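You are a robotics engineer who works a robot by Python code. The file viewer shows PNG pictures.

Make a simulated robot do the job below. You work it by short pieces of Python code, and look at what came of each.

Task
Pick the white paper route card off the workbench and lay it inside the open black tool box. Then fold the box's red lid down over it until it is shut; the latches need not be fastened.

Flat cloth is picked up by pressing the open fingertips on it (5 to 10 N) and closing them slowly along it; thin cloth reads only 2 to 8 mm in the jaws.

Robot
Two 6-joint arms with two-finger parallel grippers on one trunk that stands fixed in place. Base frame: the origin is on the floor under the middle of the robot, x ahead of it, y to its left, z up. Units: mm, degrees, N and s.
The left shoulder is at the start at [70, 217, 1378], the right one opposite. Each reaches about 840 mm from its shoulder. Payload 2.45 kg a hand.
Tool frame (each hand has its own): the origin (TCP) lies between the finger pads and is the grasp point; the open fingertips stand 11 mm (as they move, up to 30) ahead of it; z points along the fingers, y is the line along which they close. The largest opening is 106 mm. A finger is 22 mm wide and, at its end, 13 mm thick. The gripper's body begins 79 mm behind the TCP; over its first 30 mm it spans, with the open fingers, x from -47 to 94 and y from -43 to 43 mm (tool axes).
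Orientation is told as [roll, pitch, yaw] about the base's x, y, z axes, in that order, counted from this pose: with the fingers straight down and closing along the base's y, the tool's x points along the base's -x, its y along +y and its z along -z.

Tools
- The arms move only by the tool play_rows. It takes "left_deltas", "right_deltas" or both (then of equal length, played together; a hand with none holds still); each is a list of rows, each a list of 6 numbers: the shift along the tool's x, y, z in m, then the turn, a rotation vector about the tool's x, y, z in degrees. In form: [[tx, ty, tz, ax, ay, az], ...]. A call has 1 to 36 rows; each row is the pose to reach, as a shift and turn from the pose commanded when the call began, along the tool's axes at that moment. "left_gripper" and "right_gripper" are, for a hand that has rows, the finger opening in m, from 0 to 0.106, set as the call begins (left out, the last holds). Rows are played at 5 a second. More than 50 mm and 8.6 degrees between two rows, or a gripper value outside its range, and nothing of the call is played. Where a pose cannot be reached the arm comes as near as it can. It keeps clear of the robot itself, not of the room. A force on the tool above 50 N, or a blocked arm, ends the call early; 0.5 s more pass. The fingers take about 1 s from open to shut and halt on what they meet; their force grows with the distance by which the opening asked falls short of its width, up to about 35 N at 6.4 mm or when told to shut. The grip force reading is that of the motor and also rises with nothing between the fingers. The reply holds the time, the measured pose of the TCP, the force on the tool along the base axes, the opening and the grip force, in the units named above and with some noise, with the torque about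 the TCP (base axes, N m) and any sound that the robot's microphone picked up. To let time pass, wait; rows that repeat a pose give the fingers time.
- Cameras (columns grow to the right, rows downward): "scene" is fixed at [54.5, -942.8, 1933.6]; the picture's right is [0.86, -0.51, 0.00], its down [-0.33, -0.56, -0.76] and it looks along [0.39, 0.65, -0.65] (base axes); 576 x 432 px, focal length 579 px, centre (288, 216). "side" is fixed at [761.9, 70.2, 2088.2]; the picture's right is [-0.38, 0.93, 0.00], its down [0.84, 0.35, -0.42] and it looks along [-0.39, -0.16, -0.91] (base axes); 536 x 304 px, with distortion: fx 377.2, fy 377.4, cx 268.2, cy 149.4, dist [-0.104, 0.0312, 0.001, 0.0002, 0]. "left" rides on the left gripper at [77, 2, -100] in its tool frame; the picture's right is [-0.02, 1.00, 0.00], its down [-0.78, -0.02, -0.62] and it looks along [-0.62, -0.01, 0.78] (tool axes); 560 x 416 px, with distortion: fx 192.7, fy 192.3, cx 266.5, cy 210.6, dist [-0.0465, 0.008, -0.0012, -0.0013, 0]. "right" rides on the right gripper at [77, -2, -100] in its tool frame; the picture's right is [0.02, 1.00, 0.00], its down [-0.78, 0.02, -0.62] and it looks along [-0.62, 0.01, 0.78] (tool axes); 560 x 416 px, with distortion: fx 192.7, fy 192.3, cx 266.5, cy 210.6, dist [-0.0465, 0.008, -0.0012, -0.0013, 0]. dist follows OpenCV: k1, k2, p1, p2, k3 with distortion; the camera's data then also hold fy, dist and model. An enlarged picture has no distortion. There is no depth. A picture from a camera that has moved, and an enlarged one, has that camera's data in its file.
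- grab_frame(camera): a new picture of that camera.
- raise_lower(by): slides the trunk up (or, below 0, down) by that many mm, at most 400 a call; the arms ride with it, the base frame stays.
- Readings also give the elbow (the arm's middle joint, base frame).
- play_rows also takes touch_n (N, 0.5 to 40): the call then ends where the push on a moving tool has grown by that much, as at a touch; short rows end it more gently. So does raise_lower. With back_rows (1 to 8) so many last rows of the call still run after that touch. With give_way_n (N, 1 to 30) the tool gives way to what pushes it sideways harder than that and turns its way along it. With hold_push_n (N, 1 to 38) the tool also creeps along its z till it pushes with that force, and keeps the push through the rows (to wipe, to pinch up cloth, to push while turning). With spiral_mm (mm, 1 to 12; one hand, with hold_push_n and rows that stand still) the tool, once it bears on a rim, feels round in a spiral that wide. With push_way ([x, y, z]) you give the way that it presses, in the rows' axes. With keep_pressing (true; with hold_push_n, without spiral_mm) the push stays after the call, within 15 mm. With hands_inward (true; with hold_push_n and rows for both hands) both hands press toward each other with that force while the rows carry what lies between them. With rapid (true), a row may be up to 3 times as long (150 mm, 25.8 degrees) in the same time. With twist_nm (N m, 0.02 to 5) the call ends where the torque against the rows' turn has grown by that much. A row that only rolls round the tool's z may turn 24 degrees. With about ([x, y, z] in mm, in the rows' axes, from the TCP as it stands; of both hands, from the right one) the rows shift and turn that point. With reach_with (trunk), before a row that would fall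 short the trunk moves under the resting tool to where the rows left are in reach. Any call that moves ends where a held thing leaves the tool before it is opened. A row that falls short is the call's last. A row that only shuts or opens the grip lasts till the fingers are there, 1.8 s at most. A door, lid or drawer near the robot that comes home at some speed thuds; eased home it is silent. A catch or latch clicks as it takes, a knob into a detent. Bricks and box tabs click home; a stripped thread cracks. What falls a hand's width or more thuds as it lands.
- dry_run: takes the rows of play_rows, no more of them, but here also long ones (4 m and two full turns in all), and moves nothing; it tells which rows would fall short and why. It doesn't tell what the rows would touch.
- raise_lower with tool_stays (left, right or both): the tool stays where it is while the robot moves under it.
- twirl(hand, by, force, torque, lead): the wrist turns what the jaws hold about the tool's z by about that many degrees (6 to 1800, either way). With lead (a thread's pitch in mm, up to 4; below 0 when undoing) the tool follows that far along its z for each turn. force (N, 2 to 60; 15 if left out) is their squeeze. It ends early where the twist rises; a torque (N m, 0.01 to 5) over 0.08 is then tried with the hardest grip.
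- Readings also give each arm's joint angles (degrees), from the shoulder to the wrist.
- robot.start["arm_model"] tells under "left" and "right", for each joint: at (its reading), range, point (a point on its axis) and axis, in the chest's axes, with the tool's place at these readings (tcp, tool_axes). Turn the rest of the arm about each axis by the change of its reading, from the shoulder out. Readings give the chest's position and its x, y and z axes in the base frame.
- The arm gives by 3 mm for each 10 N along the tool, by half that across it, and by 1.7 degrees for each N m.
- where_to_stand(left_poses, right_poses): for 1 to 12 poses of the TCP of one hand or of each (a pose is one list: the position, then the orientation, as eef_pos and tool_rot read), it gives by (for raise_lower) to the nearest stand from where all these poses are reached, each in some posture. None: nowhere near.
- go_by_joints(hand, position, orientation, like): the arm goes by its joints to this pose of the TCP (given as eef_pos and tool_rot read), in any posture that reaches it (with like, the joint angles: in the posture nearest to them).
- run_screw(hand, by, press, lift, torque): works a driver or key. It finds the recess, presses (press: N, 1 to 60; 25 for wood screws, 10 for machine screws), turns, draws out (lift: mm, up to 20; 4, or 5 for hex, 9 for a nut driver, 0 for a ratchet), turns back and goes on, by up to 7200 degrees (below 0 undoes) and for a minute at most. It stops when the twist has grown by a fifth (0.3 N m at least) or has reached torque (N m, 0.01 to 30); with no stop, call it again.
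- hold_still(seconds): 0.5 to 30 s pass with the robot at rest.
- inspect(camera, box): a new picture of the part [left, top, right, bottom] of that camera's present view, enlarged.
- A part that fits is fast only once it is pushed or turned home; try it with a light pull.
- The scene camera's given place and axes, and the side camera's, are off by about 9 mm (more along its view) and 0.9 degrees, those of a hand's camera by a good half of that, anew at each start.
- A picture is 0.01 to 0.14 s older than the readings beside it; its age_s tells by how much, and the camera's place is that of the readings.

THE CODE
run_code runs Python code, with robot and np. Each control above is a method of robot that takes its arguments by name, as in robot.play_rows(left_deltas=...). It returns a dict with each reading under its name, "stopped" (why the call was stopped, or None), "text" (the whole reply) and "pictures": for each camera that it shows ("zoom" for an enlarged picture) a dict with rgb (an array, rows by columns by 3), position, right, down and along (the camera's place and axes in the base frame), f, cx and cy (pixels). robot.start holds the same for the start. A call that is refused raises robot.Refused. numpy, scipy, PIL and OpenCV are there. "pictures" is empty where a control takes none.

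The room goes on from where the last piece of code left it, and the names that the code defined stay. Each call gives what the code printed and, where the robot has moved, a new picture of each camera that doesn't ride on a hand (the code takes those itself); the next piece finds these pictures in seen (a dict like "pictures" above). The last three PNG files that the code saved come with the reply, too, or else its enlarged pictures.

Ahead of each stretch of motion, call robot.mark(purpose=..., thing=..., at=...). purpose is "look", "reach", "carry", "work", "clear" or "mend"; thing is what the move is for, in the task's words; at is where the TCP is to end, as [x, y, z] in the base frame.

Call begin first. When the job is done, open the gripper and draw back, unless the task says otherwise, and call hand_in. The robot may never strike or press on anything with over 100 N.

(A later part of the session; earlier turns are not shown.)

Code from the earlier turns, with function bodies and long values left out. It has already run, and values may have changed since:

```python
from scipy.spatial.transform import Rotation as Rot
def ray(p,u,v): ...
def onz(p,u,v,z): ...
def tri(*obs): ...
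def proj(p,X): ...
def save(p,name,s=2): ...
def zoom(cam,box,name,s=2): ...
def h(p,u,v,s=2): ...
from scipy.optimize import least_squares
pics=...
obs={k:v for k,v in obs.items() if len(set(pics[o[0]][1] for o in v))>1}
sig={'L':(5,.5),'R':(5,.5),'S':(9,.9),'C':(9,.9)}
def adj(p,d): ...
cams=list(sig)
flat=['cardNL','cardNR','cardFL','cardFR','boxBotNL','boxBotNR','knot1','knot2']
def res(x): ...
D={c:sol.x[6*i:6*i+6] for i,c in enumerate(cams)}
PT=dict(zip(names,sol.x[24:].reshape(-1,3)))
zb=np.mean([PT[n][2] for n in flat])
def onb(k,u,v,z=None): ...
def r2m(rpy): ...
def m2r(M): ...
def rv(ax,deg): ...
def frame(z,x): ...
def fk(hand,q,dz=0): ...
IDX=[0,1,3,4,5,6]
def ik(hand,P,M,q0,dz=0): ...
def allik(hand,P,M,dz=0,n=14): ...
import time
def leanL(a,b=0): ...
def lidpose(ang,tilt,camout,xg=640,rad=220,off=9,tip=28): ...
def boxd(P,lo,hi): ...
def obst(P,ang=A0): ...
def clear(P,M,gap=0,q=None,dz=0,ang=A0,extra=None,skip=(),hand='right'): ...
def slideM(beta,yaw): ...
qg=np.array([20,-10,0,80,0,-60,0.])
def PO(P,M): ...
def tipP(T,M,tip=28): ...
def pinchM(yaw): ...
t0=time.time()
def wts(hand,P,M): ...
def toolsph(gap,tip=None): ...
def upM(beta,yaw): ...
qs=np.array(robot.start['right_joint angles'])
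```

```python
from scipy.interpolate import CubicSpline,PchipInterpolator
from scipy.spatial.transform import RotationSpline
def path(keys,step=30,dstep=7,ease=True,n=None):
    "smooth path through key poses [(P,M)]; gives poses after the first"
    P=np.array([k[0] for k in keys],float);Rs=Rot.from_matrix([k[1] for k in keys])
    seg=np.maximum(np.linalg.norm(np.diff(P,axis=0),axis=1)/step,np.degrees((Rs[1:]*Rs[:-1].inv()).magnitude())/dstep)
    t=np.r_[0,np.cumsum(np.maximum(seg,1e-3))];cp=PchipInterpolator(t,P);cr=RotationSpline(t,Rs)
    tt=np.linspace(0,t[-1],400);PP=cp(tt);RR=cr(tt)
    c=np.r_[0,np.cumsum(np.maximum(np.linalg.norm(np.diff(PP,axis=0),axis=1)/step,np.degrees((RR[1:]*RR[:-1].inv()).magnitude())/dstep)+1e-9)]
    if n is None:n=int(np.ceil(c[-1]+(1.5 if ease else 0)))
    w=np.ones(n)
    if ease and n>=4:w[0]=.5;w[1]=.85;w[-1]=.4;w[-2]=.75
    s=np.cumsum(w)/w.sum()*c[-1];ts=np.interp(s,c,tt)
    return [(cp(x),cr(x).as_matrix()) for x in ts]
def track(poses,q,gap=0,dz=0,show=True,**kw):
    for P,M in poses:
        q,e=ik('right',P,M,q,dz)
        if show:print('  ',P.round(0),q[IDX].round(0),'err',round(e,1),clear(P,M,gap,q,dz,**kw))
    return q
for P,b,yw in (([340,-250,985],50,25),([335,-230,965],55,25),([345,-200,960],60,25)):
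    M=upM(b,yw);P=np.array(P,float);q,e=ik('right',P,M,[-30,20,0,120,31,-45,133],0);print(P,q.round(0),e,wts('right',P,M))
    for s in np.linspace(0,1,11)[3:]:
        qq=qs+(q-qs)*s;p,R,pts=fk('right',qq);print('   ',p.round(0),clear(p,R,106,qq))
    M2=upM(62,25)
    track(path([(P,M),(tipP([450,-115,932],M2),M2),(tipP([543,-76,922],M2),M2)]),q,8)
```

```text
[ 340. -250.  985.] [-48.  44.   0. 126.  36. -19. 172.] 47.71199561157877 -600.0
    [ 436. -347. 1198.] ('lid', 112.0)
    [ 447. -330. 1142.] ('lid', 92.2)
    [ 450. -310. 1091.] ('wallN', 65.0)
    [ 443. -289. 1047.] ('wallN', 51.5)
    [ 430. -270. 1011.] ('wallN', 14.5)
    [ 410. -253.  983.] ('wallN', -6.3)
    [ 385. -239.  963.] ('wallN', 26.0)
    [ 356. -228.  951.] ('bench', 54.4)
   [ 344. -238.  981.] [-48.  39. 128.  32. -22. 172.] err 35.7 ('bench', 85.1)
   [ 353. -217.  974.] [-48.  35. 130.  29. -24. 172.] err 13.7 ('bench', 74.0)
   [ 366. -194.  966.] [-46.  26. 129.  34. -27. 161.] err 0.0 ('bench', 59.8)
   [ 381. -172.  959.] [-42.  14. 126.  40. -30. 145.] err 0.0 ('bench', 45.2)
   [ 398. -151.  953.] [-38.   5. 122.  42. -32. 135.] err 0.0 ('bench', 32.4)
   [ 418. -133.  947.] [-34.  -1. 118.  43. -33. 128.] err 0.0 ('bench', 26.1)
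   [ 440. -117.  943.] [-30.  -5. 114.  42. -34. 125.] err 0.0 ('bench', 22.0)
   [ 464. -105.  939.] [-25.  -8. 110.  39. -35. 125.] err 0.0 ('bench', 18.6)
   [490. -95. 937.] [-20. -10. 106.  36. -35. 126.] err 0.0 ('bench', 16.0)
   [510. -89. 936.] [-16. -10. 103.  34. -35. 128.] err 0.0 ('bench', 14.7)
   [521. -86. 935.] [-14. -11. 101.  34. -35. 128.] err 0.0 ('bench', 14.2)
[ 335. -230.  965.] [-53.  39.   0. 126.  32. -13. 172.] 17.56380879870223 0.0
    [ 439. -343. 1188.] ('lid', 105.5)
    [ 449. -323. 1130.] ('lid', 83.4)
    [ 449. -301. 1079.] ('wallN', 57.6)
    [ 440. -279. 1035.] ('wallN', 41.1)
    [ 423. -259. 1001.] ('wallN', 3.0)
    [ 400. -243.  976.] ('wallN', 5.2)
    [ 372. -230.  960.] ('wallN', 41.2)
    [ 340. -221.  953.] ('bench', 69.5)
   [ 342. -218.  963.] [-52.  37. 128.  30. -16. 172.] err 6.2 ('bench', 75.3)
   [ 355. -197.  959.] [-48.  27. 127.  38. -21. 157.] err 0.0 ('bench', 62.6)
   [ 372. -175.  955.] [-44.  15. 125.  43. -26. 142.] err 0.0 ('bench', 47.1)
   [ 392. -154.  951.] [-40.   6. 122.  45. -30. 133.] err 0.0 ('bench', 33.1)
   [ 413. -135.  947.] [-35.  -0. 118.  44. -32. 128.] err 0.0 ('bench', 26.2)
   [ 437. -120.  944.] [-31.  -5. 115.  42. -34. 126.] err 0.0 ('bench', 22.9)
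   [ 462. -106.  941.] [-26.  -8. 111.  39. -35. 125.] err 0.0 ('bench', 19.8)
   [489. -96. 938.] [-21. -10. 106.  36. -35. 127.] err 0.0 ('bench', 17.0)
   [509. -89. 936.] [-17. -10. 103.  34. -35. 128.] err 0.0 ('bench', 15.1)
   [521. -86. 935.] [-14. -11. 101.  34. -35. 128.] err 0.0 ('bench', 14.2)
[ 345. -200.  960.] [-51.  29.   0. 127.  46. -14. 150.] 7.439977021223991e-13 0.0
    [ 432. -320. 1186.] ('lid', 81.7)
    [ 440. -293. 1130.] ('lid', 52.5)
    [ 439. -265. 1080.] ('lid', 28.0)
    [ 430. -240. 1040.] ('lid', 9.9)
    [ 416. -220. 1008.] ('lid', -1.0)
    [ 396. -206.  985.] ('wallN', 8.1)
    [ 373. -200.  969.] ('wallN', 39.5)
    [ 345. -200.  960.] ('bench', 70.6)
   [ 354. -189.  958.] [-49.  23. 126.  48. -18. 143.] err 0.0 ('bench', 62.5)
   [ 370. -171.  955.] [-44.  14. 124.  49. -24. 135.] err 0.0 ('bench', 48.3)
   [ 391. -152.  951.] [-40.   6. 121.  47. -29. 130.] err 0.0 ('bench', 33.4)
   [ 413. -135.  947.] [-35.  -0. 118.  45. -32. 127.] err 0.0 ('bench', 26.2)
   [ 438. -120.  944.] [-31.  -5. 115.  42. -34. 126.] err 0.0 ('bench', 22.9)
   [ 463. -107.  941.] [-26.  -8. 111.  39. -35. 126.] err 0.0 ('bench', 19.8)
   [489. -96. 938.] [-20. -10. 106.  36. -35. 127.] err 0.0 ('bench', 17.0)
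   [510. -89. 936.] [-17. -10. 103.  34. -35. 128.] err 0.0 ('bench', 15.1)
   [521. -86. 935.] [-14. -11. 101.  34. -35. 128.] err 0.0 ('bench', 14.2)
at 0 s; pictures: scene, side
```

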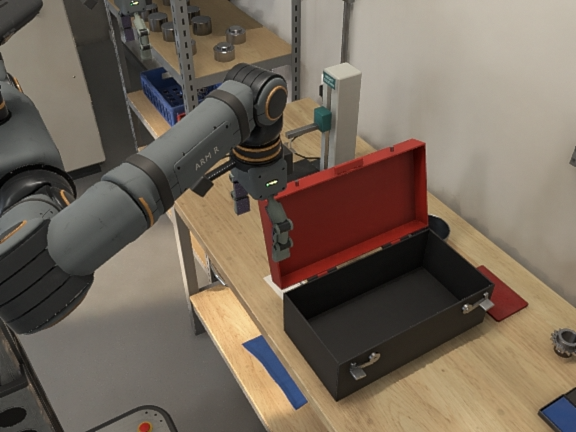

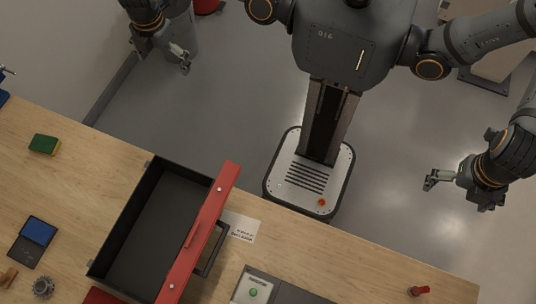

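```python
M2=upM(62,27);Pe=tipP([450,-118,932],M2)
qe,_=ik('right',Pe,M2,[-34,-1,0,118,43,-33,128])
rs=np.random.RandomState(1);best=[]
for i in range(700):
    q=np.array([rs.uniform(-55,-5),rs.uniform(15,55),0,rs.uniform(118,138),rs.uniform(30,90),rs.uniform(-90,-35),rs.uniform(60,150)])
    c1=[];pp=[];RR=[]
    for s in np.linspace(0,1,8):
        qq=qs+(q-qs)*s;p,R,_=fk('right',qq);pp.append(p);RR.append(R);c1.append(clear(p,R,106)[1])
    if min(c1)<55:continue
    c2=[]
    for s in np.linspace(0,1,6)[1:]:
        qq=q+(qe-q)*s;p,R,_=fk('right',qq);pp.append(p);RR.append(R);c2.append(clear(p,R,106*(1-s),skip=('bench',))[1])
    L=np.linalg.norm(np.diff(pp,axis=0),axis=1).sum();Rs=Rot.from_matrix(RR);A=np.degrees((Rs[1:]*Rs[:-1].inv()).magnitude()).sum()
    best.append((L+A,L,A,min(c1),min(c2),q,pp[7],RR[7]))
best.sort(key=lambda b:b[0])
for b in best[:10]:print(np.round(b[1:5]),b[5].round(0),b[6].round(0),b[7][:,2].round(2),wts('right',b[6],b[7]))
```

```text
[568. 162.  60.   8.] [ -5.  48.   0. 132.  85. -88.  66.] [ 355. -157. 1115.] [ 0.02  0.63 -0.77] 0.0
[584. 158.  65.  44.] [-23.  43.   0. 130.  69. -81.  73.] [ 315. -172. 1006.] [ 0.03  0.56 -0.83] 0.0
[592. 164.  57.  49.] [-29.  40.   0. 127.  81. -65.  61.] [ 320. -130. 1008.] [ 0.14  0.78 -0.62] 0.0
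[598. 162.  71.  49.] [-25.  55.   0. 133.  50. -85.  77.] [ 327. -271.  994.] [ 0.1   0.11 -0.99] 0.0
[619. 161.  73.  57.] [-29.  48.   0. 128.  79. -74.  76.] [ 284. -166.  997.] [-0.05  0.65 -0.76] 0.0
[620. 163.  71.  26.] [-11.  41.   0. 134.  87. -87.  81.] [ 319. -115. 1112.] [-0.06  0.75 -0.66] 0.0
[634. 163.  94.  43.] [-18.  46.   0. 136.  86. -89.  81.] [ 275. -133. 1079.] [-0.17  0.67 -0.73] 0.0
[633. 164.  57.  48.] [-36.  38.   0. 133.  86. -56.  88.] [ 304.  -89. 1050.] [ 0.22  0.87 -0.45] 0.0
[635. 164.  61.  60.] [-27.  45.   0. 131.  46. -86.  93.] [ 308. -254.  964.] [ 0.06  0.17 -0.98] 0.0
[641. 159.  69.  62.] [-29.  25.   0. 134.  46. -90.  81.] [ 292. -162.  973.] [ 0.06  0.44 -0.9 ] 0.0
at 0 s; pictures: scene, side
```

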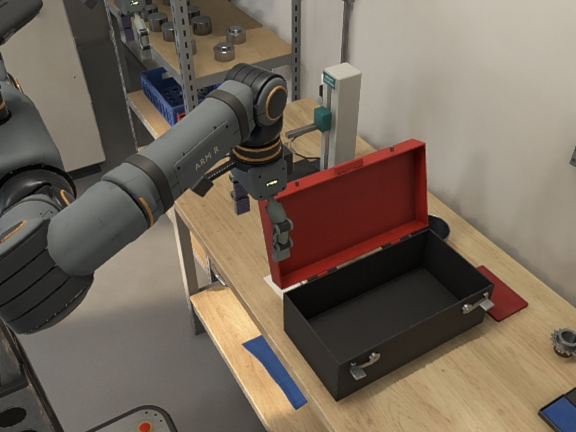

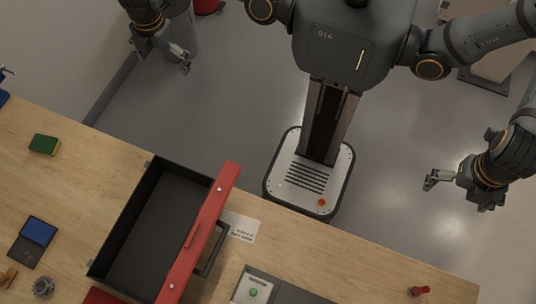

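```python
qW=np.array([-24,43,0,130,67,-79,74.]);PW,MW,_=fk('right',qW)
print(PW,m2r(MW),min(clear(*fk('right',qs+(qW-qs)*s)[:2],106)[1] for s in np.linspace(0,1,21)))
robot.mark(purpose='reach',thing='route card',at=[521,-86,922])
last=robot.go_by_joints(hand='right',position=PW.tolist(),orientation=m2r(MW).tolist(),like=qW.tolist())
def show(r):
    print('stopped',r['stopped']);print('\n'.join(l for l in r['text'].split('\n') if not l.startswith('left_') and not l.startswith('chest axes')))
show(last)
R1=robot.grab_frame(camera='right')['pictures']['right'];save(R1,'r.png')
```

```text
[ 320.22 -175.29 1001.13] [ 25.65  21.76 -43.83] 59.6
stopped None
t: 3.8
right_eef_pos: [320.3, -175.1, 1000.5]
right_tool_rot: [25.6, 22.0, -44.0]
right_ft_force: [-0.4, -0.3, 0.1]
right_ft_torque: [-0.05, 0.0, -0.03]
right_finger_gap: 106.0
right_grip_force: 0.1
right_joint angles: [-23.9, 42.9, 0.0, 130.2, 66.9, -79.2, 74.4]
right_elbow: [8.6, -419.0, 1167.7]
trunk travel left (down, up): [-851.0, 89.0]
chest position: [2.9, 0.6, 1377.5]
at 4 s; pictures: scene, side, r.png
```

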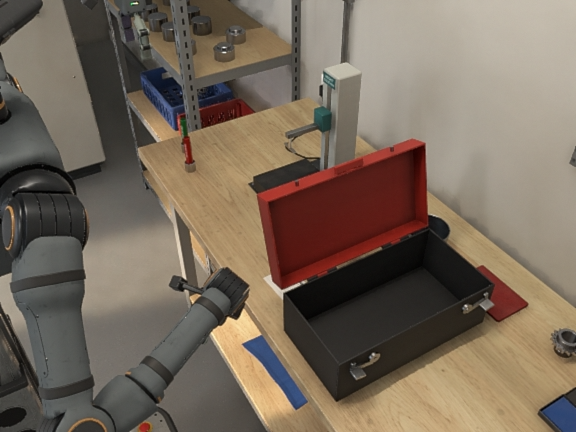

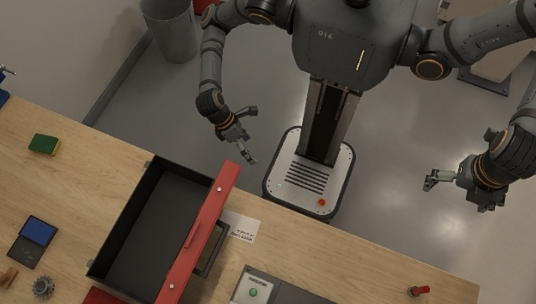

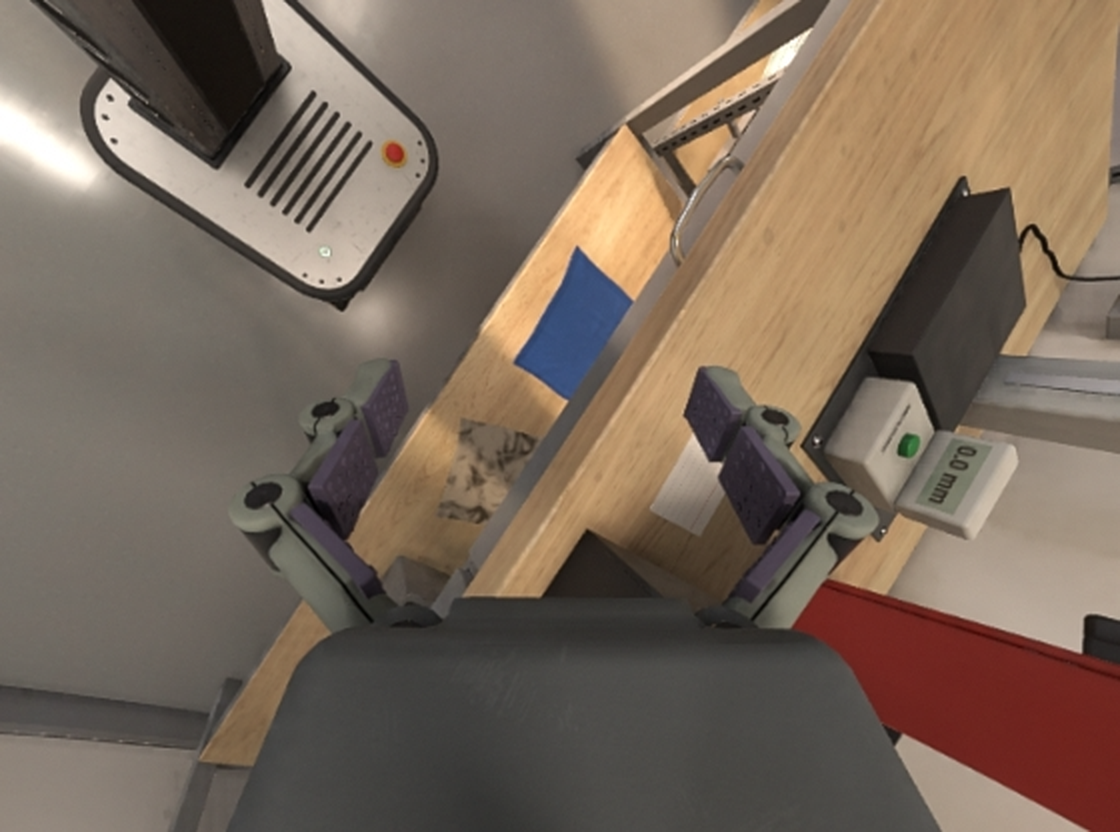

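```python
zr3=zoom('right',[265,215,385,305],'r.png')
zr4=zoom('right',[290,60,450,240],'r2.png')
zc3=zoom('scene',[235,180,335,310],'c.png')
```

```text
at 4 s; pictures: r.png, r2.png, c.png
```

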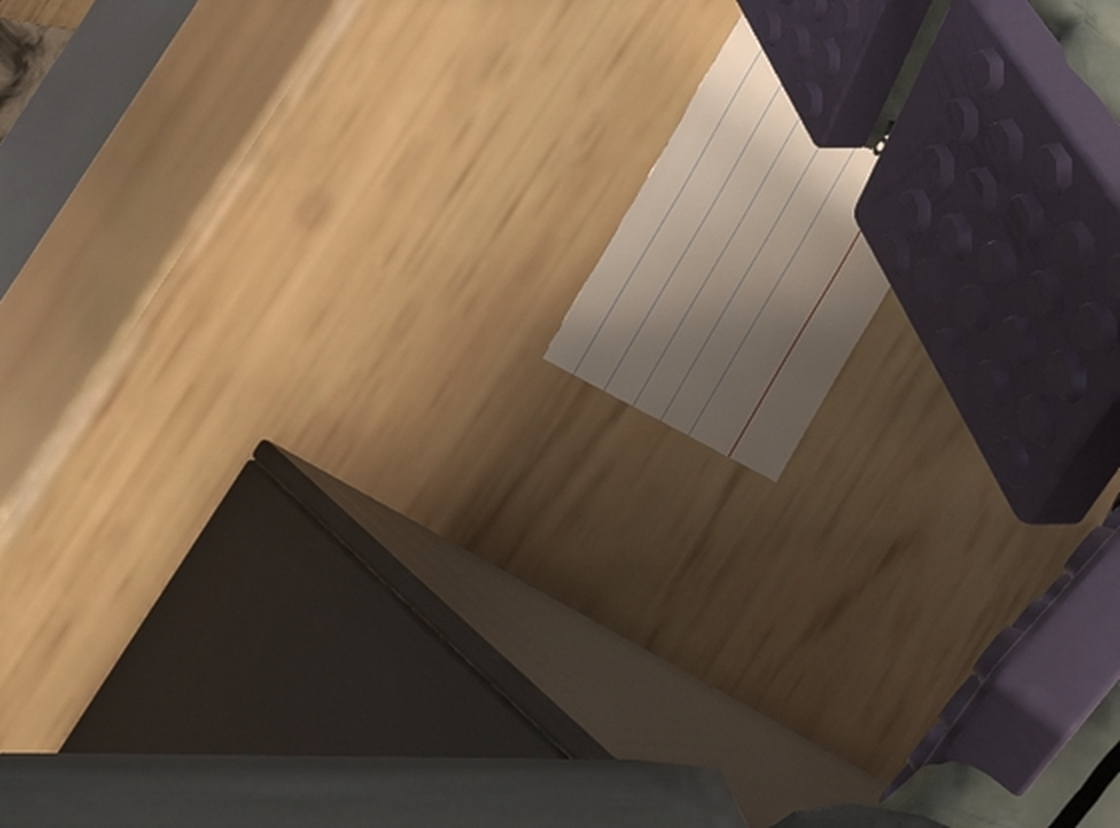

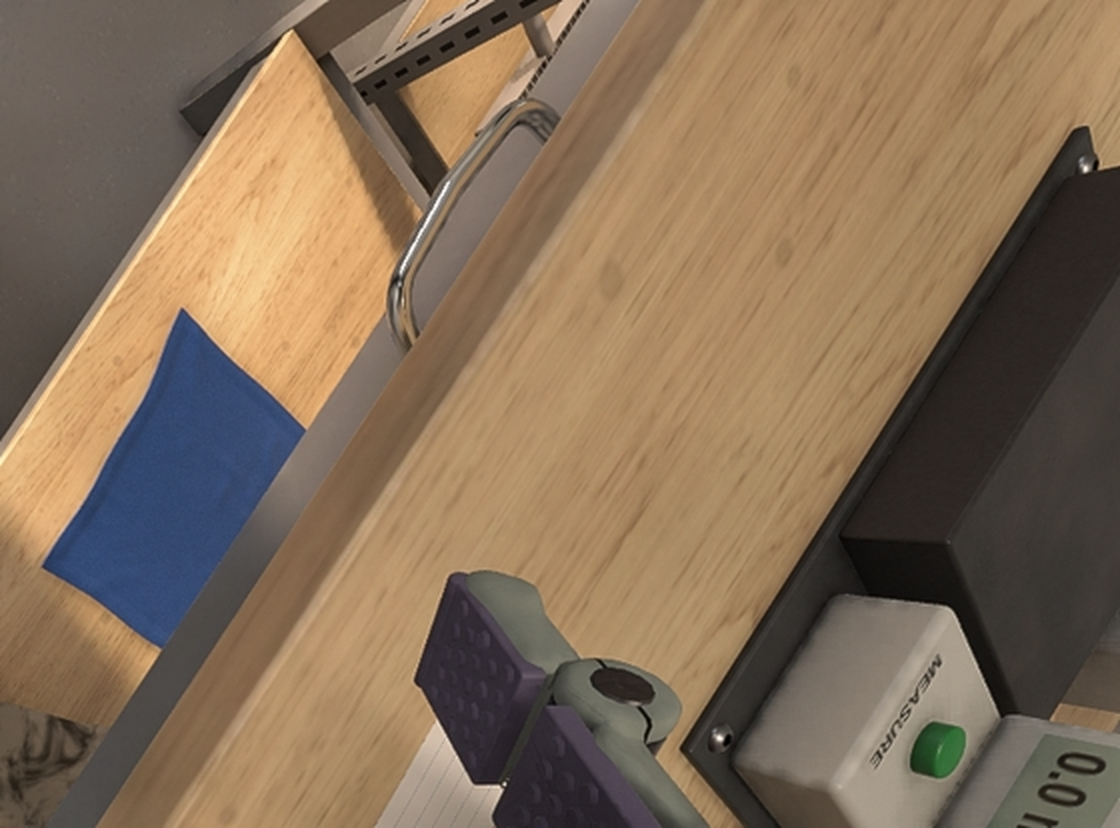

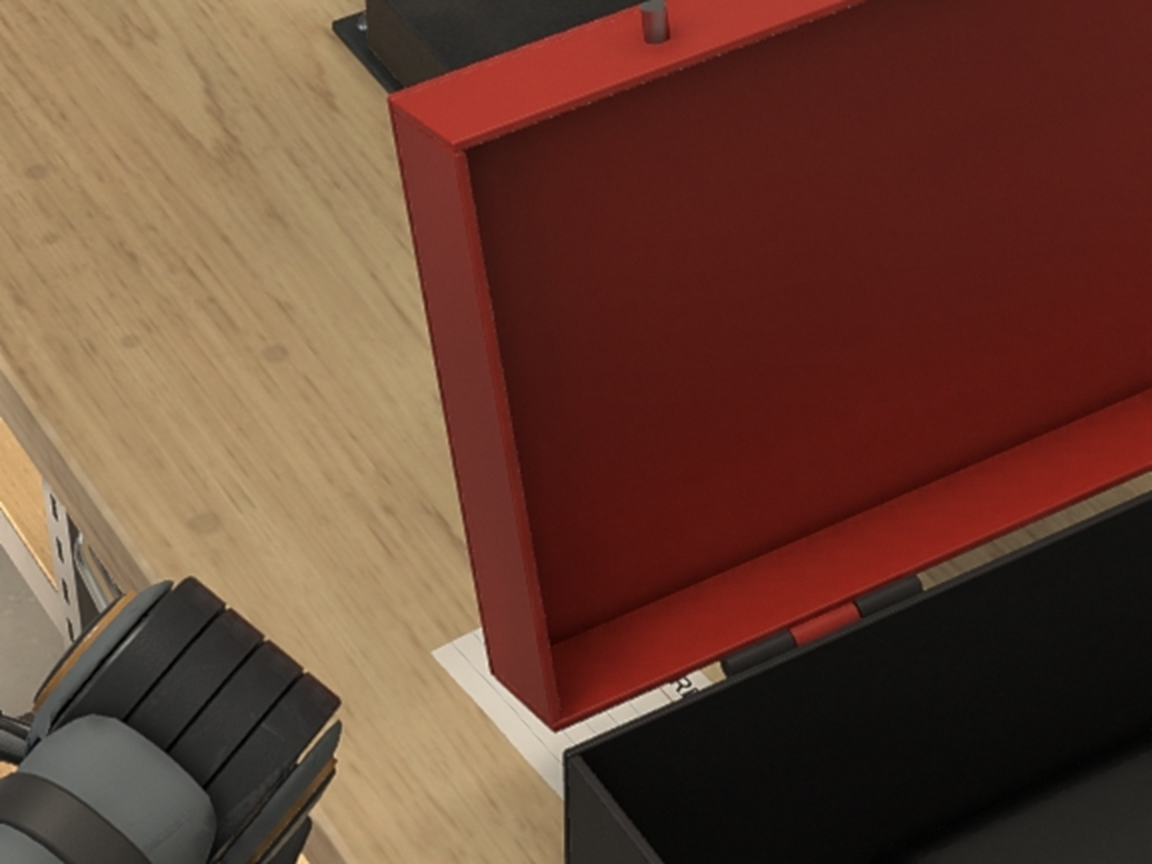

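```python
def adj(p,d):
    q=dict(p);B=np.stack([p['right'],p['down'],p['along']],1)
    q['position']=np.array(p['position'])+B@d[:3];B2=B@Rot.from_rotvec(np.radians(d[3:])).as_matrix()
    q['right'],q['down'],q['along']=B2.T
    return q
pics.update({'zr3':(zr3,'R'),'zr4':(zr4,'R'),'zc3':(zc3,'C')})
obs['cardNR'].append(('zr3',542,357));obs['cardFR'].append(('zr3',777,482));obs['boxBotNL'].append(('zr3',262,438))
obs['knot1'].append(('zr3',313,207));obs['knot2']+=[('zr4',611,279),('zc3',204,522)]
obs['knot3']=[('zr4',785,251),('zc3',274,353)]
obs['knot4']=[('zr4',795,73),('zc3',131,341)]
obs['gaugeR']=[('zr4',681,748),('zl',951,790)]
obs['gaugeL']=[('zr4',1087,126),('zc3',332,22),('zr2',1094,303)]
obs['lidTopNearOuter'].append(('zc3',388,96));obs['lidTopNearInner']=[('zs2',744,107),('zc3',457,147)]
obs['lidBotNearOuter'].append(('zc3',491,673));obs['lidBotNearInner'].append(('zc3',555,731));obs['rimNL'].append(('zc3',565,753));obs['cardNL'].append(('zc3',430,653))
flat+=['knot3','knot4']
def bundle(verbose=True):
    global D,PT,zb
    names=list(obs)
    X0=np.array([PT[n] if n in PT else tri(*[h(pics[o[0]][0],o[1],o[2]) for o in obs[n]])[0] for n in names])
    byp={}
    for i,n in enumerate(names):
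        for k,u,v in obs[n]:byp.setdefault(k,[]).append((i,)+h(None,u,v)[1:])
    def res(x):
        Dd={c:x[6*i:6*i+6] for i,c in enumerate(cams)};X=x[24:].reshape(-1,3);r=[]
        for c in cams:r+=list(Dd[c][:3]/sig[c][0]*1.5)+list(Dd[c][3:]/sig[c][1]*1.5)
        for k,l in byp.items():
            p,c=pics[k];l=np.array(l);XX=X[l[:,0].astype(int)]
            dist=np.linalg.norm(XX-p['position'],axis=1);s=np.hypot(0.8,0.4*p['f']/dist)
            r+=list(((proj(adj(p,Dd[c]),XX)-l[:,1:])/s[:,None]).ravel())
        zz=np.array([X[names.index(n),2] for n in flat]);r+=list((zz-zz.mean())/0.4)
        zz=np.array([X[names.index(n),2] for n in ['rimNR','rimNL','rimFR','rimFL']]);r+=list((zz-zz.mean())/0.4)
        return np.array(r)
    sol=least_squares(res,np.r_[np.zeros(24),X0.ravel()],loss='soft_l1')
    D={c:sol.x[6*i:6*i+6] for i,c in enumerate(cams)};PT=dict(zip(names,sol.x[24:].reshape(-1,3)))
    zb=np.mean([PT[n][2] for n in flat]);print(D,'maxres',np.abs(sol.fun).max(),'zb',zb)
    if verbose:
        for n in names:print(n,PT[n].round(1))
bundle()
print('edge',onb('zr3',345,0),onb('zr3',0,520),onb('zr4',706,0),onb('zr4',175,827))
CMD=[PW.copy(),MW.copy()]
def rows(poses,base=None):
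    P0,M0=base or CMD
    return [list(map(float,np.r_[M0.T@(P-P0)/1000,np.degrees(Rot.from_matrix(M0.T@M).as_rotvec())])) for P,M in poses]
def meas(r): return [np.array(r['right_eef_pos']),r2m(r['right_tool_rot'])]
M2=upM(61,27);Pe=tipP([470,-105,937],M2);qe,_=ik('right',Pe,M2,qe)
pm,Mm,_=fk('right',(qW+qe)/2);print(pm)
pA=path([tuple(CMD),(np.array([375,-140,968.]),Mm),(Pe,M2)],step=30,dstep=7.5)
track(pA,qW,30);print(robot.dry_run(right_deltas=rows(pA))['text'])
```

```text
{'L': array([ 7.12, -2.83,  0.22,  0.15,  0.24,  0.22]), 'R': array([-2.68,  2.13, -3.15, -0.27,  0.1 ,  0.16]), 'S': array([-2.55,  2.44,  0.84, -0.1 ,  0.32, -0.42]), 'C': array([-1.29, -2.64,  8.66,  0.27, -0.35,  0.13])} maxres 2.1351844185438447 zb 898.6181522861774
cardNL [499.8 -56.5 898.6]
cardNR [ 508.4 -183.1  898.5]
cardFL [575.4 -51.2 898.7]
cardFR [ 584.1 -178.   898.7]
boxBotNL [ 462.  -220.5  898.9]
boxBotNR [ 462.4 -429.3  898.6]
knot1 [ 445.  -183.4  898.3]
knot2 [458.2  46.9 898.6]
rimNR [ 461.7 -428.6 1021.2]
rimNL [ 462.5 -220.8 1021. ]
rimFR [ 860.  -430.6 1021.1]
rimFL [ 862.1 -221.3 1021.1]
lidTopNearOuter [ 463.  -119.9 1216. ]
lidTopFarInner [ 860.7 -162.8 1226.7]
lidTopFarOuter [ 860.6 -122.4 1216.7]
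lidBotNearInner [ 462.4 -215.2 1026.1]
lidBotNearOuter [ 462.4 -173.4 1014.5]
lidBotFarInner [ 862.9 -215.  1024.4]
pinN [ 542.2 -142.6 1233.6]
pinF [ 782.  -143.4 1233.3]
handleN [ 589.9 -108.5 1102.2]
handleF [ 732.7 -106.7 1109.5]
tabN [ 628.6 -151.8 1239.9]
tabF [ 696.7 -151.4 1239.5]
hingeRedN_a [ 549.7 -218.9 1025.5]
hingeRedN_b [ 574.3 -218.6 1024.3]
hingeRedF_a [ 751.  -217.9 1022.7]
hingeRedF_b [ 772.8 -220.4 1026.1]
knot3 [525.2 119.5 898.7]
knot4 [478.8 156.2 898.6]
gaugeR [642.8 -47.5 900.6]
gaugeL [643.2 294.7 904.5]
lidTopNearInner [ 462.7 -162.1 1225.9]
edge [ 426.9 -153.1  898.6] [ 425.9 -251.4  898.6] [426.6 132.3 898.6] [ 429.3 -196.4  898.6]
[ 400.13 -136.69  973.58]
   [ 323. -172.  998.] [-25.  43. 130.  67. -76.  76.] err 0.0 ('lid', 100.1)
   [ 329. -168.  993.] [-26.  42. 129.  67. -72.  80.] err 0.0 ('lid', 98.3)
   [ 336. -162.  988.] [-28.  40. 128.  65. -68.  84.] err 0.0 ('lid', 92.9)
   [ 344. -157.  983.] [-29.  37. 128.  64. -64.  87.] err 0.0 ('lid', 86.7)
   [ 352. -152.  978.] [-30.  33. 127.  61. -61.  91.] err 0.0 ('bench', 78.2)
   [ 361. -147.  974.] [-31.  29. 126.  59. -58.  95.] err 0.0 ('bench', 69.7)
   [ 370. -142.  970.] [-31.  25. 125.  56. -55.  99.] err 0.0 ('bench', 61.8)
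   [ 379. -138.  967.] [-32.  21. 124.  54. -53. 102.] err 0.0 ('bench', 54.8)
   [ 389. -134.  963.] [-31.  16. 123.  52. -50. 106.] err 0.0 ('bench', 48.7)
   [ 399. -130.  960.] [-31.  12. 122.  50. -48. 110.] err 0.0 ('bench', 44.1)
   [ 410. -126.  957.] [-31.   8. 120.  48. -46. 113.] err 0.0 ('bench', 36.2)
   [ 422. -123.  955.] [-30.   4. 118.  46. -43. 118.] err 0.0 ('bench', 31.0)
   [ 434. -120.  953.] [-29.   0. 117.  44. -41. 122.] err 0.0 ('bench', 30.0)
   [ 443. -117.  951.] [-28.  -3. 116.  41. -39. 126.] err 0.0 ('bench', 29.9)
   [ 448. -116.  951.] [-28.  -4. 115.  40. -38. 128.] err 0.0 ('bench', 29.9)
every row is in reach
at 4 s; pictures: scene, side
```

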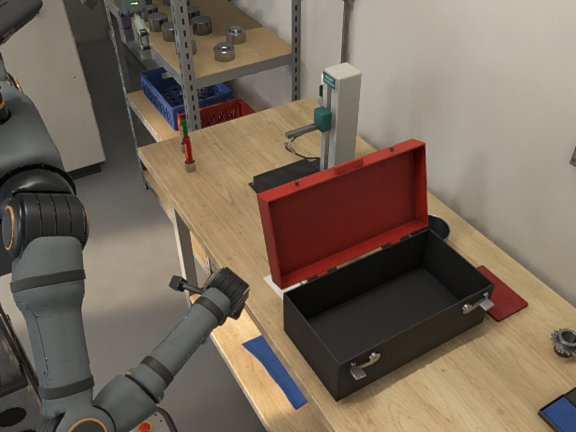

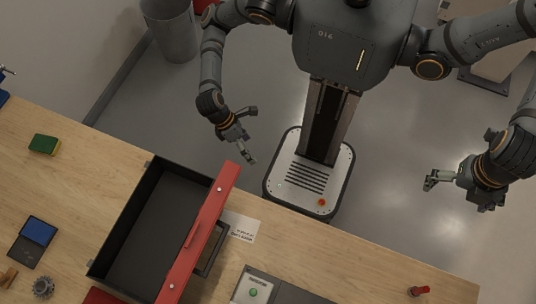

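```python
def play(poses,grip=None,**kw):
    global last,CMD
    a=dict(right_deltas=rows(poses));
    if grip is not None:a['right_gripper']=grip/1000
    last=robot.play_rows(**a,**kw);show(last)
    m=meas(last)
    if last['stopped'] or any(k in kw for k in('hold_push_n','give_way_n')):CMD=m
    else:CMD=[np.array(poses[-1][0],float),np.array(poses[-1][1])]
    print('meas-target',(m[0]-poses[-1][0]).round(1),np.degrees(Rot.from_matrix(m[1]@poses[-1][1].T).as_rotvec()).round(2))
    return last
play(pA,grip=12)
R2=robot.grab_frame(camera='right')['pictures']['right'];save(R2,'r.png')
zr5=zoom('right',[170,90,430,290],'r2.png')
zs4=zoom('side',[200,160,300,250],'s.png')
```

```text
stopped None
t: 7.4
right_eef_pos: [448.5, -116.7, 950.7]
right_tool_rot: [0.2, 60.8, -152.8]
right_ft_force: [-0.2, 1.9, 0.1]
right_ft_torque: [-0.02, -0.02, 0.03]
right_finger_gap: 11.5
right_grip_force: 0.0
right_joint angles: [-27.7, -4.2, 0.0, 115.0, 39.6, -37.8, 128.4]
right_elbow: [-44.4, -193.8, 1102.7]
right joints allow a turn about the tool's z of: [40.0, -300.0]
trunk travel left (down, up): [-851.0, 89.0]
chest position: [2.5, 0.6, 1377.7]
meas-target [ 0.3 -0.6  0.1] [-0.18  0.13  0.03]
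at 7 s; pictures: scene, side, r.png, r2.png, s.png
```

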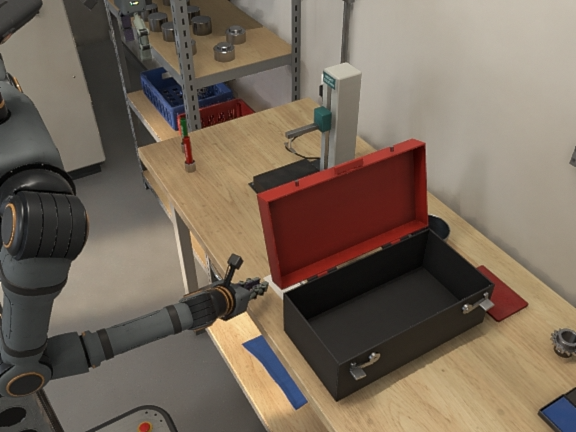

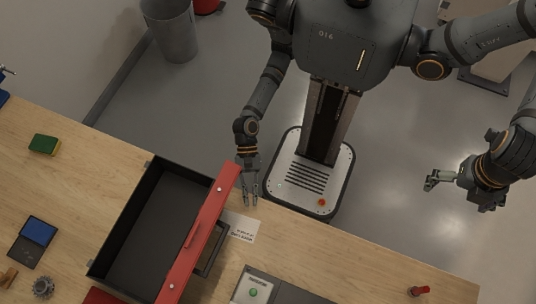

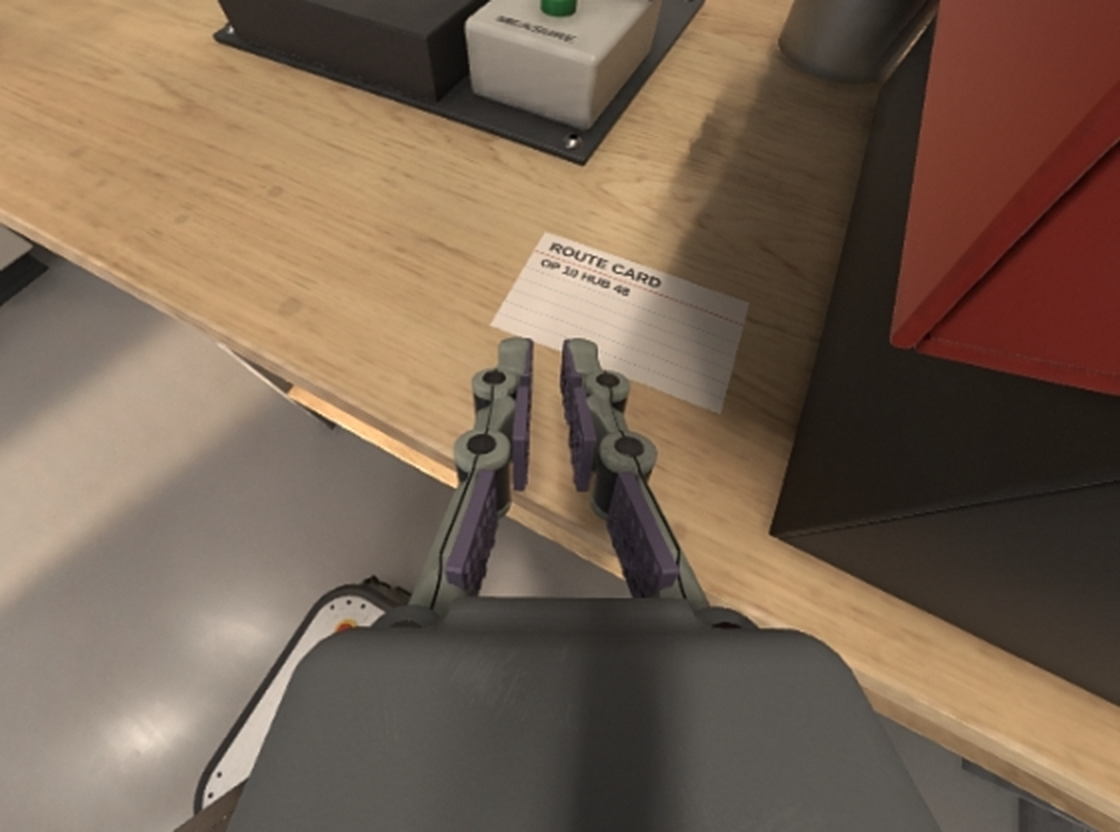

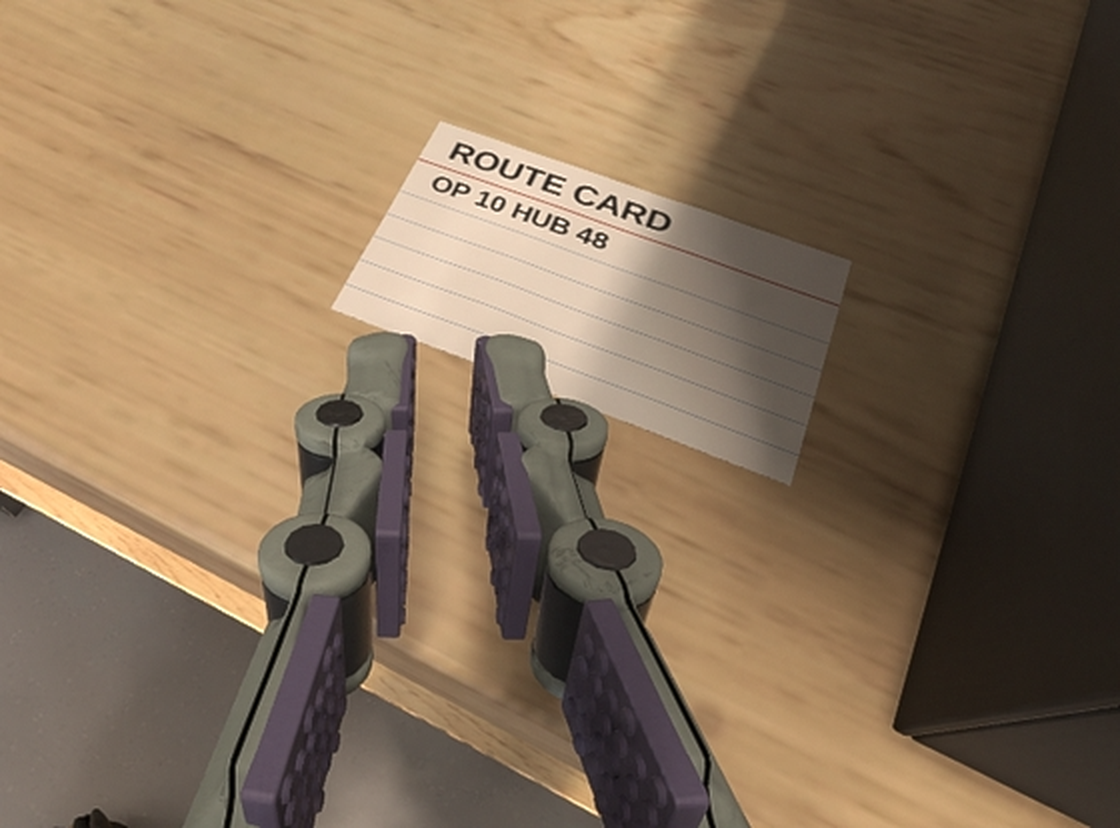

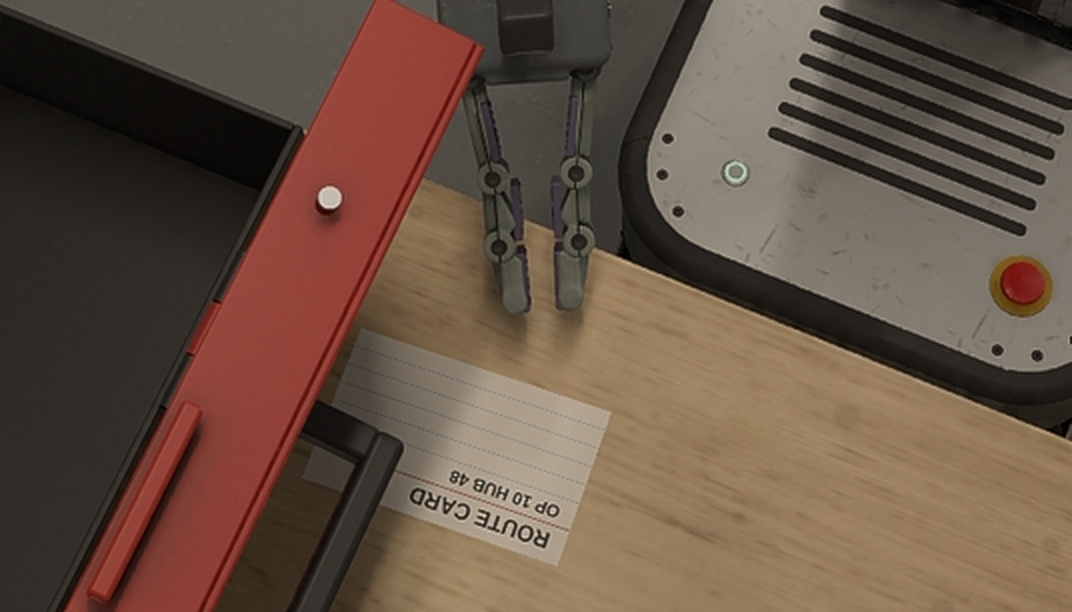

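```python
pics.update({'zr5':(zr5,'R'),'zs4':(zs4,'S'),'R2':(R2,'R')})
obs['cardNL'].append(('zr5',330,308));obs['cardFL'].append(('zr5',440,121));obs['cardFR'].append(('zr5',851,261));obs['cardNR'].append(('zr5',792,487));obs['boxBotNL'].append(('zr5',892,728))
obs['knot2'].append(('R2',291,305));obs['knot3'].append(('R2',272,193));obs['knot4'].append(('R2',182,218));obs['gaugeR'].append(('R2',584,162));obs['lidBotNearOuter'].append(('R2',890,345))
obs['k1a']=[('zr5',339,412),('zs4',579,241)];obs['k1b']=[('zr5',564,417),('zs4',498,247)]
obs['k2a']=[('zr5',314,545),('zs4',576,173)];obs['k2b']=[('zr5',607,550),('zs4',492,178)]
bundle(False)
Pm,Mm=meas(last)
for n in ('k1a','k1b','k2a','k2b'):print(n,Mm.T@(PT[n]-Pm))
for n in ('cardNL','cardNR','cardFL','cardFR','lidBotNearOuter','boxBotNL'):print(n,PT[n])
# fingertip: ray in tool frame onto x=+10
for u,v in ((410,337),(481,339)):
    o,d=ray(adj(zr5,D['R']),*h(None,u,v)[1:]);o=Mm.T@(o-Pm);d=Mm.T@d;print('tip',o+d*(10.5-o[0])/d[0])
print('edge',onb('zs4',423,178),onb('zs4',1071,438),onb('zr5',0,440),onb('zr5',0,458),onb('zr5',265,605),onb('zr5',580,775))
```

```text
{'L': array([ 7.96, -3.79, -3.05,  0.24,  0.17,  0.04]), 'R': array([-7.78,  4.55, -6.28, -0.11,  0.29, -0.13]), 'S': array([-2.79,  1.42, -4.18,  0.04,  0.24, -0.61]), 'C': array([ 6.02, -1.12, -0.24,  0.3 , -0.69, -0.03])} maxres 2.387369415617747 zb 898.8654864338466
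k1a [ 10.63 -19.44  -1.51]
k1b [10.29 18.02 -1.11]
k2a [  9.66 -20.28 -33.31]
k2b [  9.8   18.82 -33.47]
cardNL [497.47 -58.7  898.89]
cardNR [ 506.48 -186.3   898.73]
cardFL [573.59 -53.31 898.97]
cardFR [ 582.61 -180.72  899.06]
lidBotNearOuter [ 460.52 -176.62 1015.08]
boxBotNL [ 460.08 -224.06  899.09]
tip [10.5  -7.88 26.6 ]
tip [10.5   5.94 26.43]
edge [ 425.9 -190.8  898.9] [423.9 146.9 898.9] [423.6  -6.5 898.9] [419.6  -9.7 898.9] [418.6 -87.  898.9] [ 418.5 -166.3  898.9]
at 7 s; pictures: none, as the robot has not moved
```

```python
ZB=899.;HZ=1024.5
q=np.array(last['right_joint angles'])
for b,yw,y in ((61,27,-82),(62,27,-82),(63,26,-82),(63,26,-79)):
    M3=upM(b,yw);low=11*M3[2,0]
    pB=path([tuple(CMD),(tipP([520,-90,ZB+low+17],M3),M3),(tipP([552,y,ZB+low+6],M3),M3)],step=22)
    print(b,yw,y);track(pB,q,12,skip=('bench',));print(robot.dry_run(right_deltas=rows(pB))['text'])
    P=tipP([552,y,ZB+low],M3);s=toolsph(12);C=P+s[:,:3]@M3.T;print('low body',(C[20:,2]-s[20:,3]).min()-ZB)
```

```text
61 27 -82
   [ 457. -113.  949.] [-26.  -5. 113.  39. -38. 128.] err 0.0 ('lid', 36.4)
   [ 473. -108.  946.] [-23.  -6. 111.  38. -38. 129.] err 0.0 ('lid', 26.8)
   [ 491. -103.  941.] [-19.  -7. 107.  37. -38. 129.] err 0.0 ('lid', 18.9)
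   [510. -98. 936.] [-16.  -7. 103.  36. -38. 129.] err 0.0 ('lid', 13.1)
   [523. -95. 931.] [-13.  -7. 100.  36. -37. 129.] err 0.0 ('lid', 9.3)
   [530. -93. 928.] [-12.  -8.  98.  36. -37. 128.] err 0.0 ('lid', 7.9)
every row is in reach
low body 29.48880652141736
62 27 -82
   [ 457. -113.  949.] [-26.  -5. 113.  39. -38. 128.] err 0.0 ('lid', 36.7)
   [ 473. -108.  945.] [-23.  -6. 110.  39. -38. 128.] err 0.0 ('lid', 27.4)
   [ 491. -103.  941.] [-20.  -6. 106.  39. -37. 127.] err 0.0 ('lid', 20.2)
   [509. -98. 935.] [-16.  -7. 102.  38. -37. 127.] err 0.0 ('lid', 14.8)
   [523. -95. 931.] [-13.  -7.  99.  38. -36. 127.] err 0.0 ('lid', 11.2)
   [530. -93. 928.] [-12.  -7.  97.  38. -36. 127.] err 0.0 ('lid', 9.7)
every row is in reach
low body 27.248975621909267
63 26 -82
   [ 457. -113.  949.] [-26.  -5. 113.  39. -38. 128.] err 0.0 ('lid', 37.3)
   [ 473. -108.  945.] [-23.  -6. 110.  39. -37. 127.] err 0.0 ('lid', 28.7)
   [ 491. -103.  940.] [-20.  -7. 106.  40. -35. 126.] err 0.0 ('lid', 22.8)
   [509. -98. 935.] [-17.  -8. 102.  39. -35. 126.] err 0.0 ('lid', 18.2)
   [522. -95. 930.] [-14.  -8.  99.  39. -34. 126.] err 0.0 ('lid', 14.9)
   [530. -93. 928.] [-12.  -8.  97.  39. -34. 126.] err 0.0 ('lid', 13.2)
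every row is in reach
low body 24.996579884838866
63 26 -79
   [ 457. -113.  949.] [-26.  -5. 113.  40. -37. 128.] err 0.0 ('lid', 36.9)
   [ 473. -109.  945.] [-23.  -6. 110.  40. -37. 127.] err 0.0 ('lid', 28.1)
   [ 491. -103.  940.] [-20.  -7. 106.  40. -35. 126.] err 0.0 ('lid', 22.6)
   [509. -97. 935.] [-16.  -8. 102.  39. -35. 126.] err 0.0 ('lid', 18.4)
   [523. -92. 930.] [-14.  -8.  99.  39. -34. 126.] err 0.0 ('lid', 15.8)
   [530. -90. 928.] [-12.  -8.  97.  39. -34. 125.] err 0.0 ('lid', 14.7)
every row is in reach
low body 24.996579884838866
at 7 s; pictures: scene, side
```

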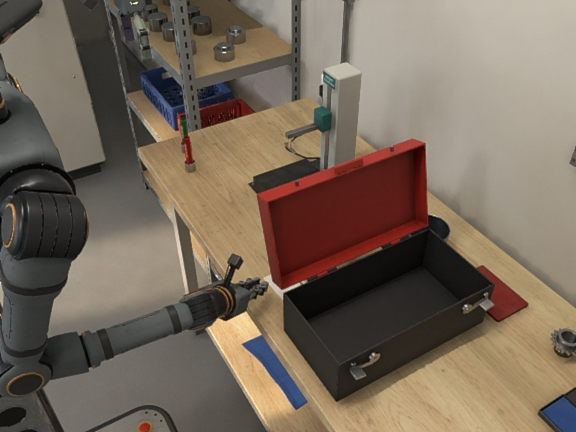

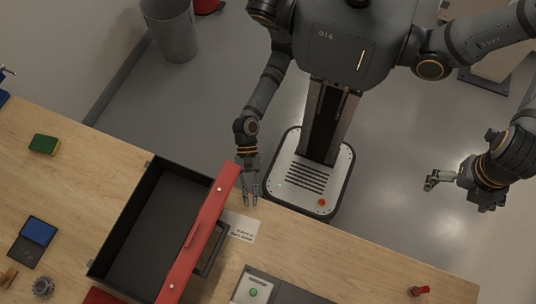

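```python
M3=upM(62,26);low=11*M3[2,0]
pB=path([tuple(CMD),(tipP([520,-88,ZB+low+15],M3),M3),(tipP([552,-80,ZB+low+5],M3),M3)],step=22)
assert 'every row' in robot.dry_run(right_deltas=rows(pB))['text']
play(pB)
if not last['stopped'] and np.linalg.norm(last['right_ft_force'])<3.5:
    P0=CMD[0].copy()
    play([(P0-[0,0,1.2*i],M3) for i in range(1,11)],touch_n=2.5)
R3=robot.grab_frame(camera='right')['pictures']['right'];save(R3,'r.png')
zr6=zoom('right',[225,135,325,210],'r2.png')
zs5=zoom('side',[200,180,300,250],'s.png')
```

```text
stopped None
t: 9.1
right_eef_pos: [529.4, -91.7, 927.8]
right_tool_rot: [0.2, 61.9, -153.7]
right_ft_force: [-0.7, 0.8, 0.7]
right_ft_torque: [-0.01, 0.03, 0.0]
right_finger_gap: 11.5
right_grip_force: 0.1
right_joint angles: [-12.2, -8.1, 0.0, 97.9, 36.8, -35.1, 127.3]
right_elbow: [39.9, -175.2, 1083.5]
right joints allow a turn about the tool's z of: [40.0, -300.0]
trunk travel left (down, up): [-851.0, 89.0]
chest position: [3.2, 0.7, 1377.7]
meas-target [-0.4 -0.9  0.9] [-0.13  0.05  0.12]
stopped stopped in row 6 (right hand): the force on the tool changed by as much as was asked; the commanded pose now lies on the row's line, as far along as the tool got
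t: 10.7
right_eef_pos: [530.5, -89.9, 924.7]
right_tool_rot: [0.2, 61.9, -153.7]
right_ft_force: [0.1, 0.1, 0.9]
right_ft_torque: [0.0, 0.01, 0.02]
right_finger_gap: 11.5
right_grip_force: 0.1
right_joint angles: [-12.0, -8.2, 0.0, 97.2, 37.0, -34.7, 126.8]
right_elbow: [38.5, -173.7, 1082.2]
right joints allow a turn about the tool's z of: [40.0, -300.0]
trunk travel left (down, up): [-851.0, 89.0]
chest position: [3.1, 0.8, 1377.7]
stopped in row 6 (right hand): the force on the tool changed by as much as was asked; the commanded pose now lies on the row's line, as far along as the tool got
meas-target [0.7 0.9 9.8] [-0.13  0.05  0.12]
at 11 s; pictures: scene, side, r.png, r2.png, s.png
```

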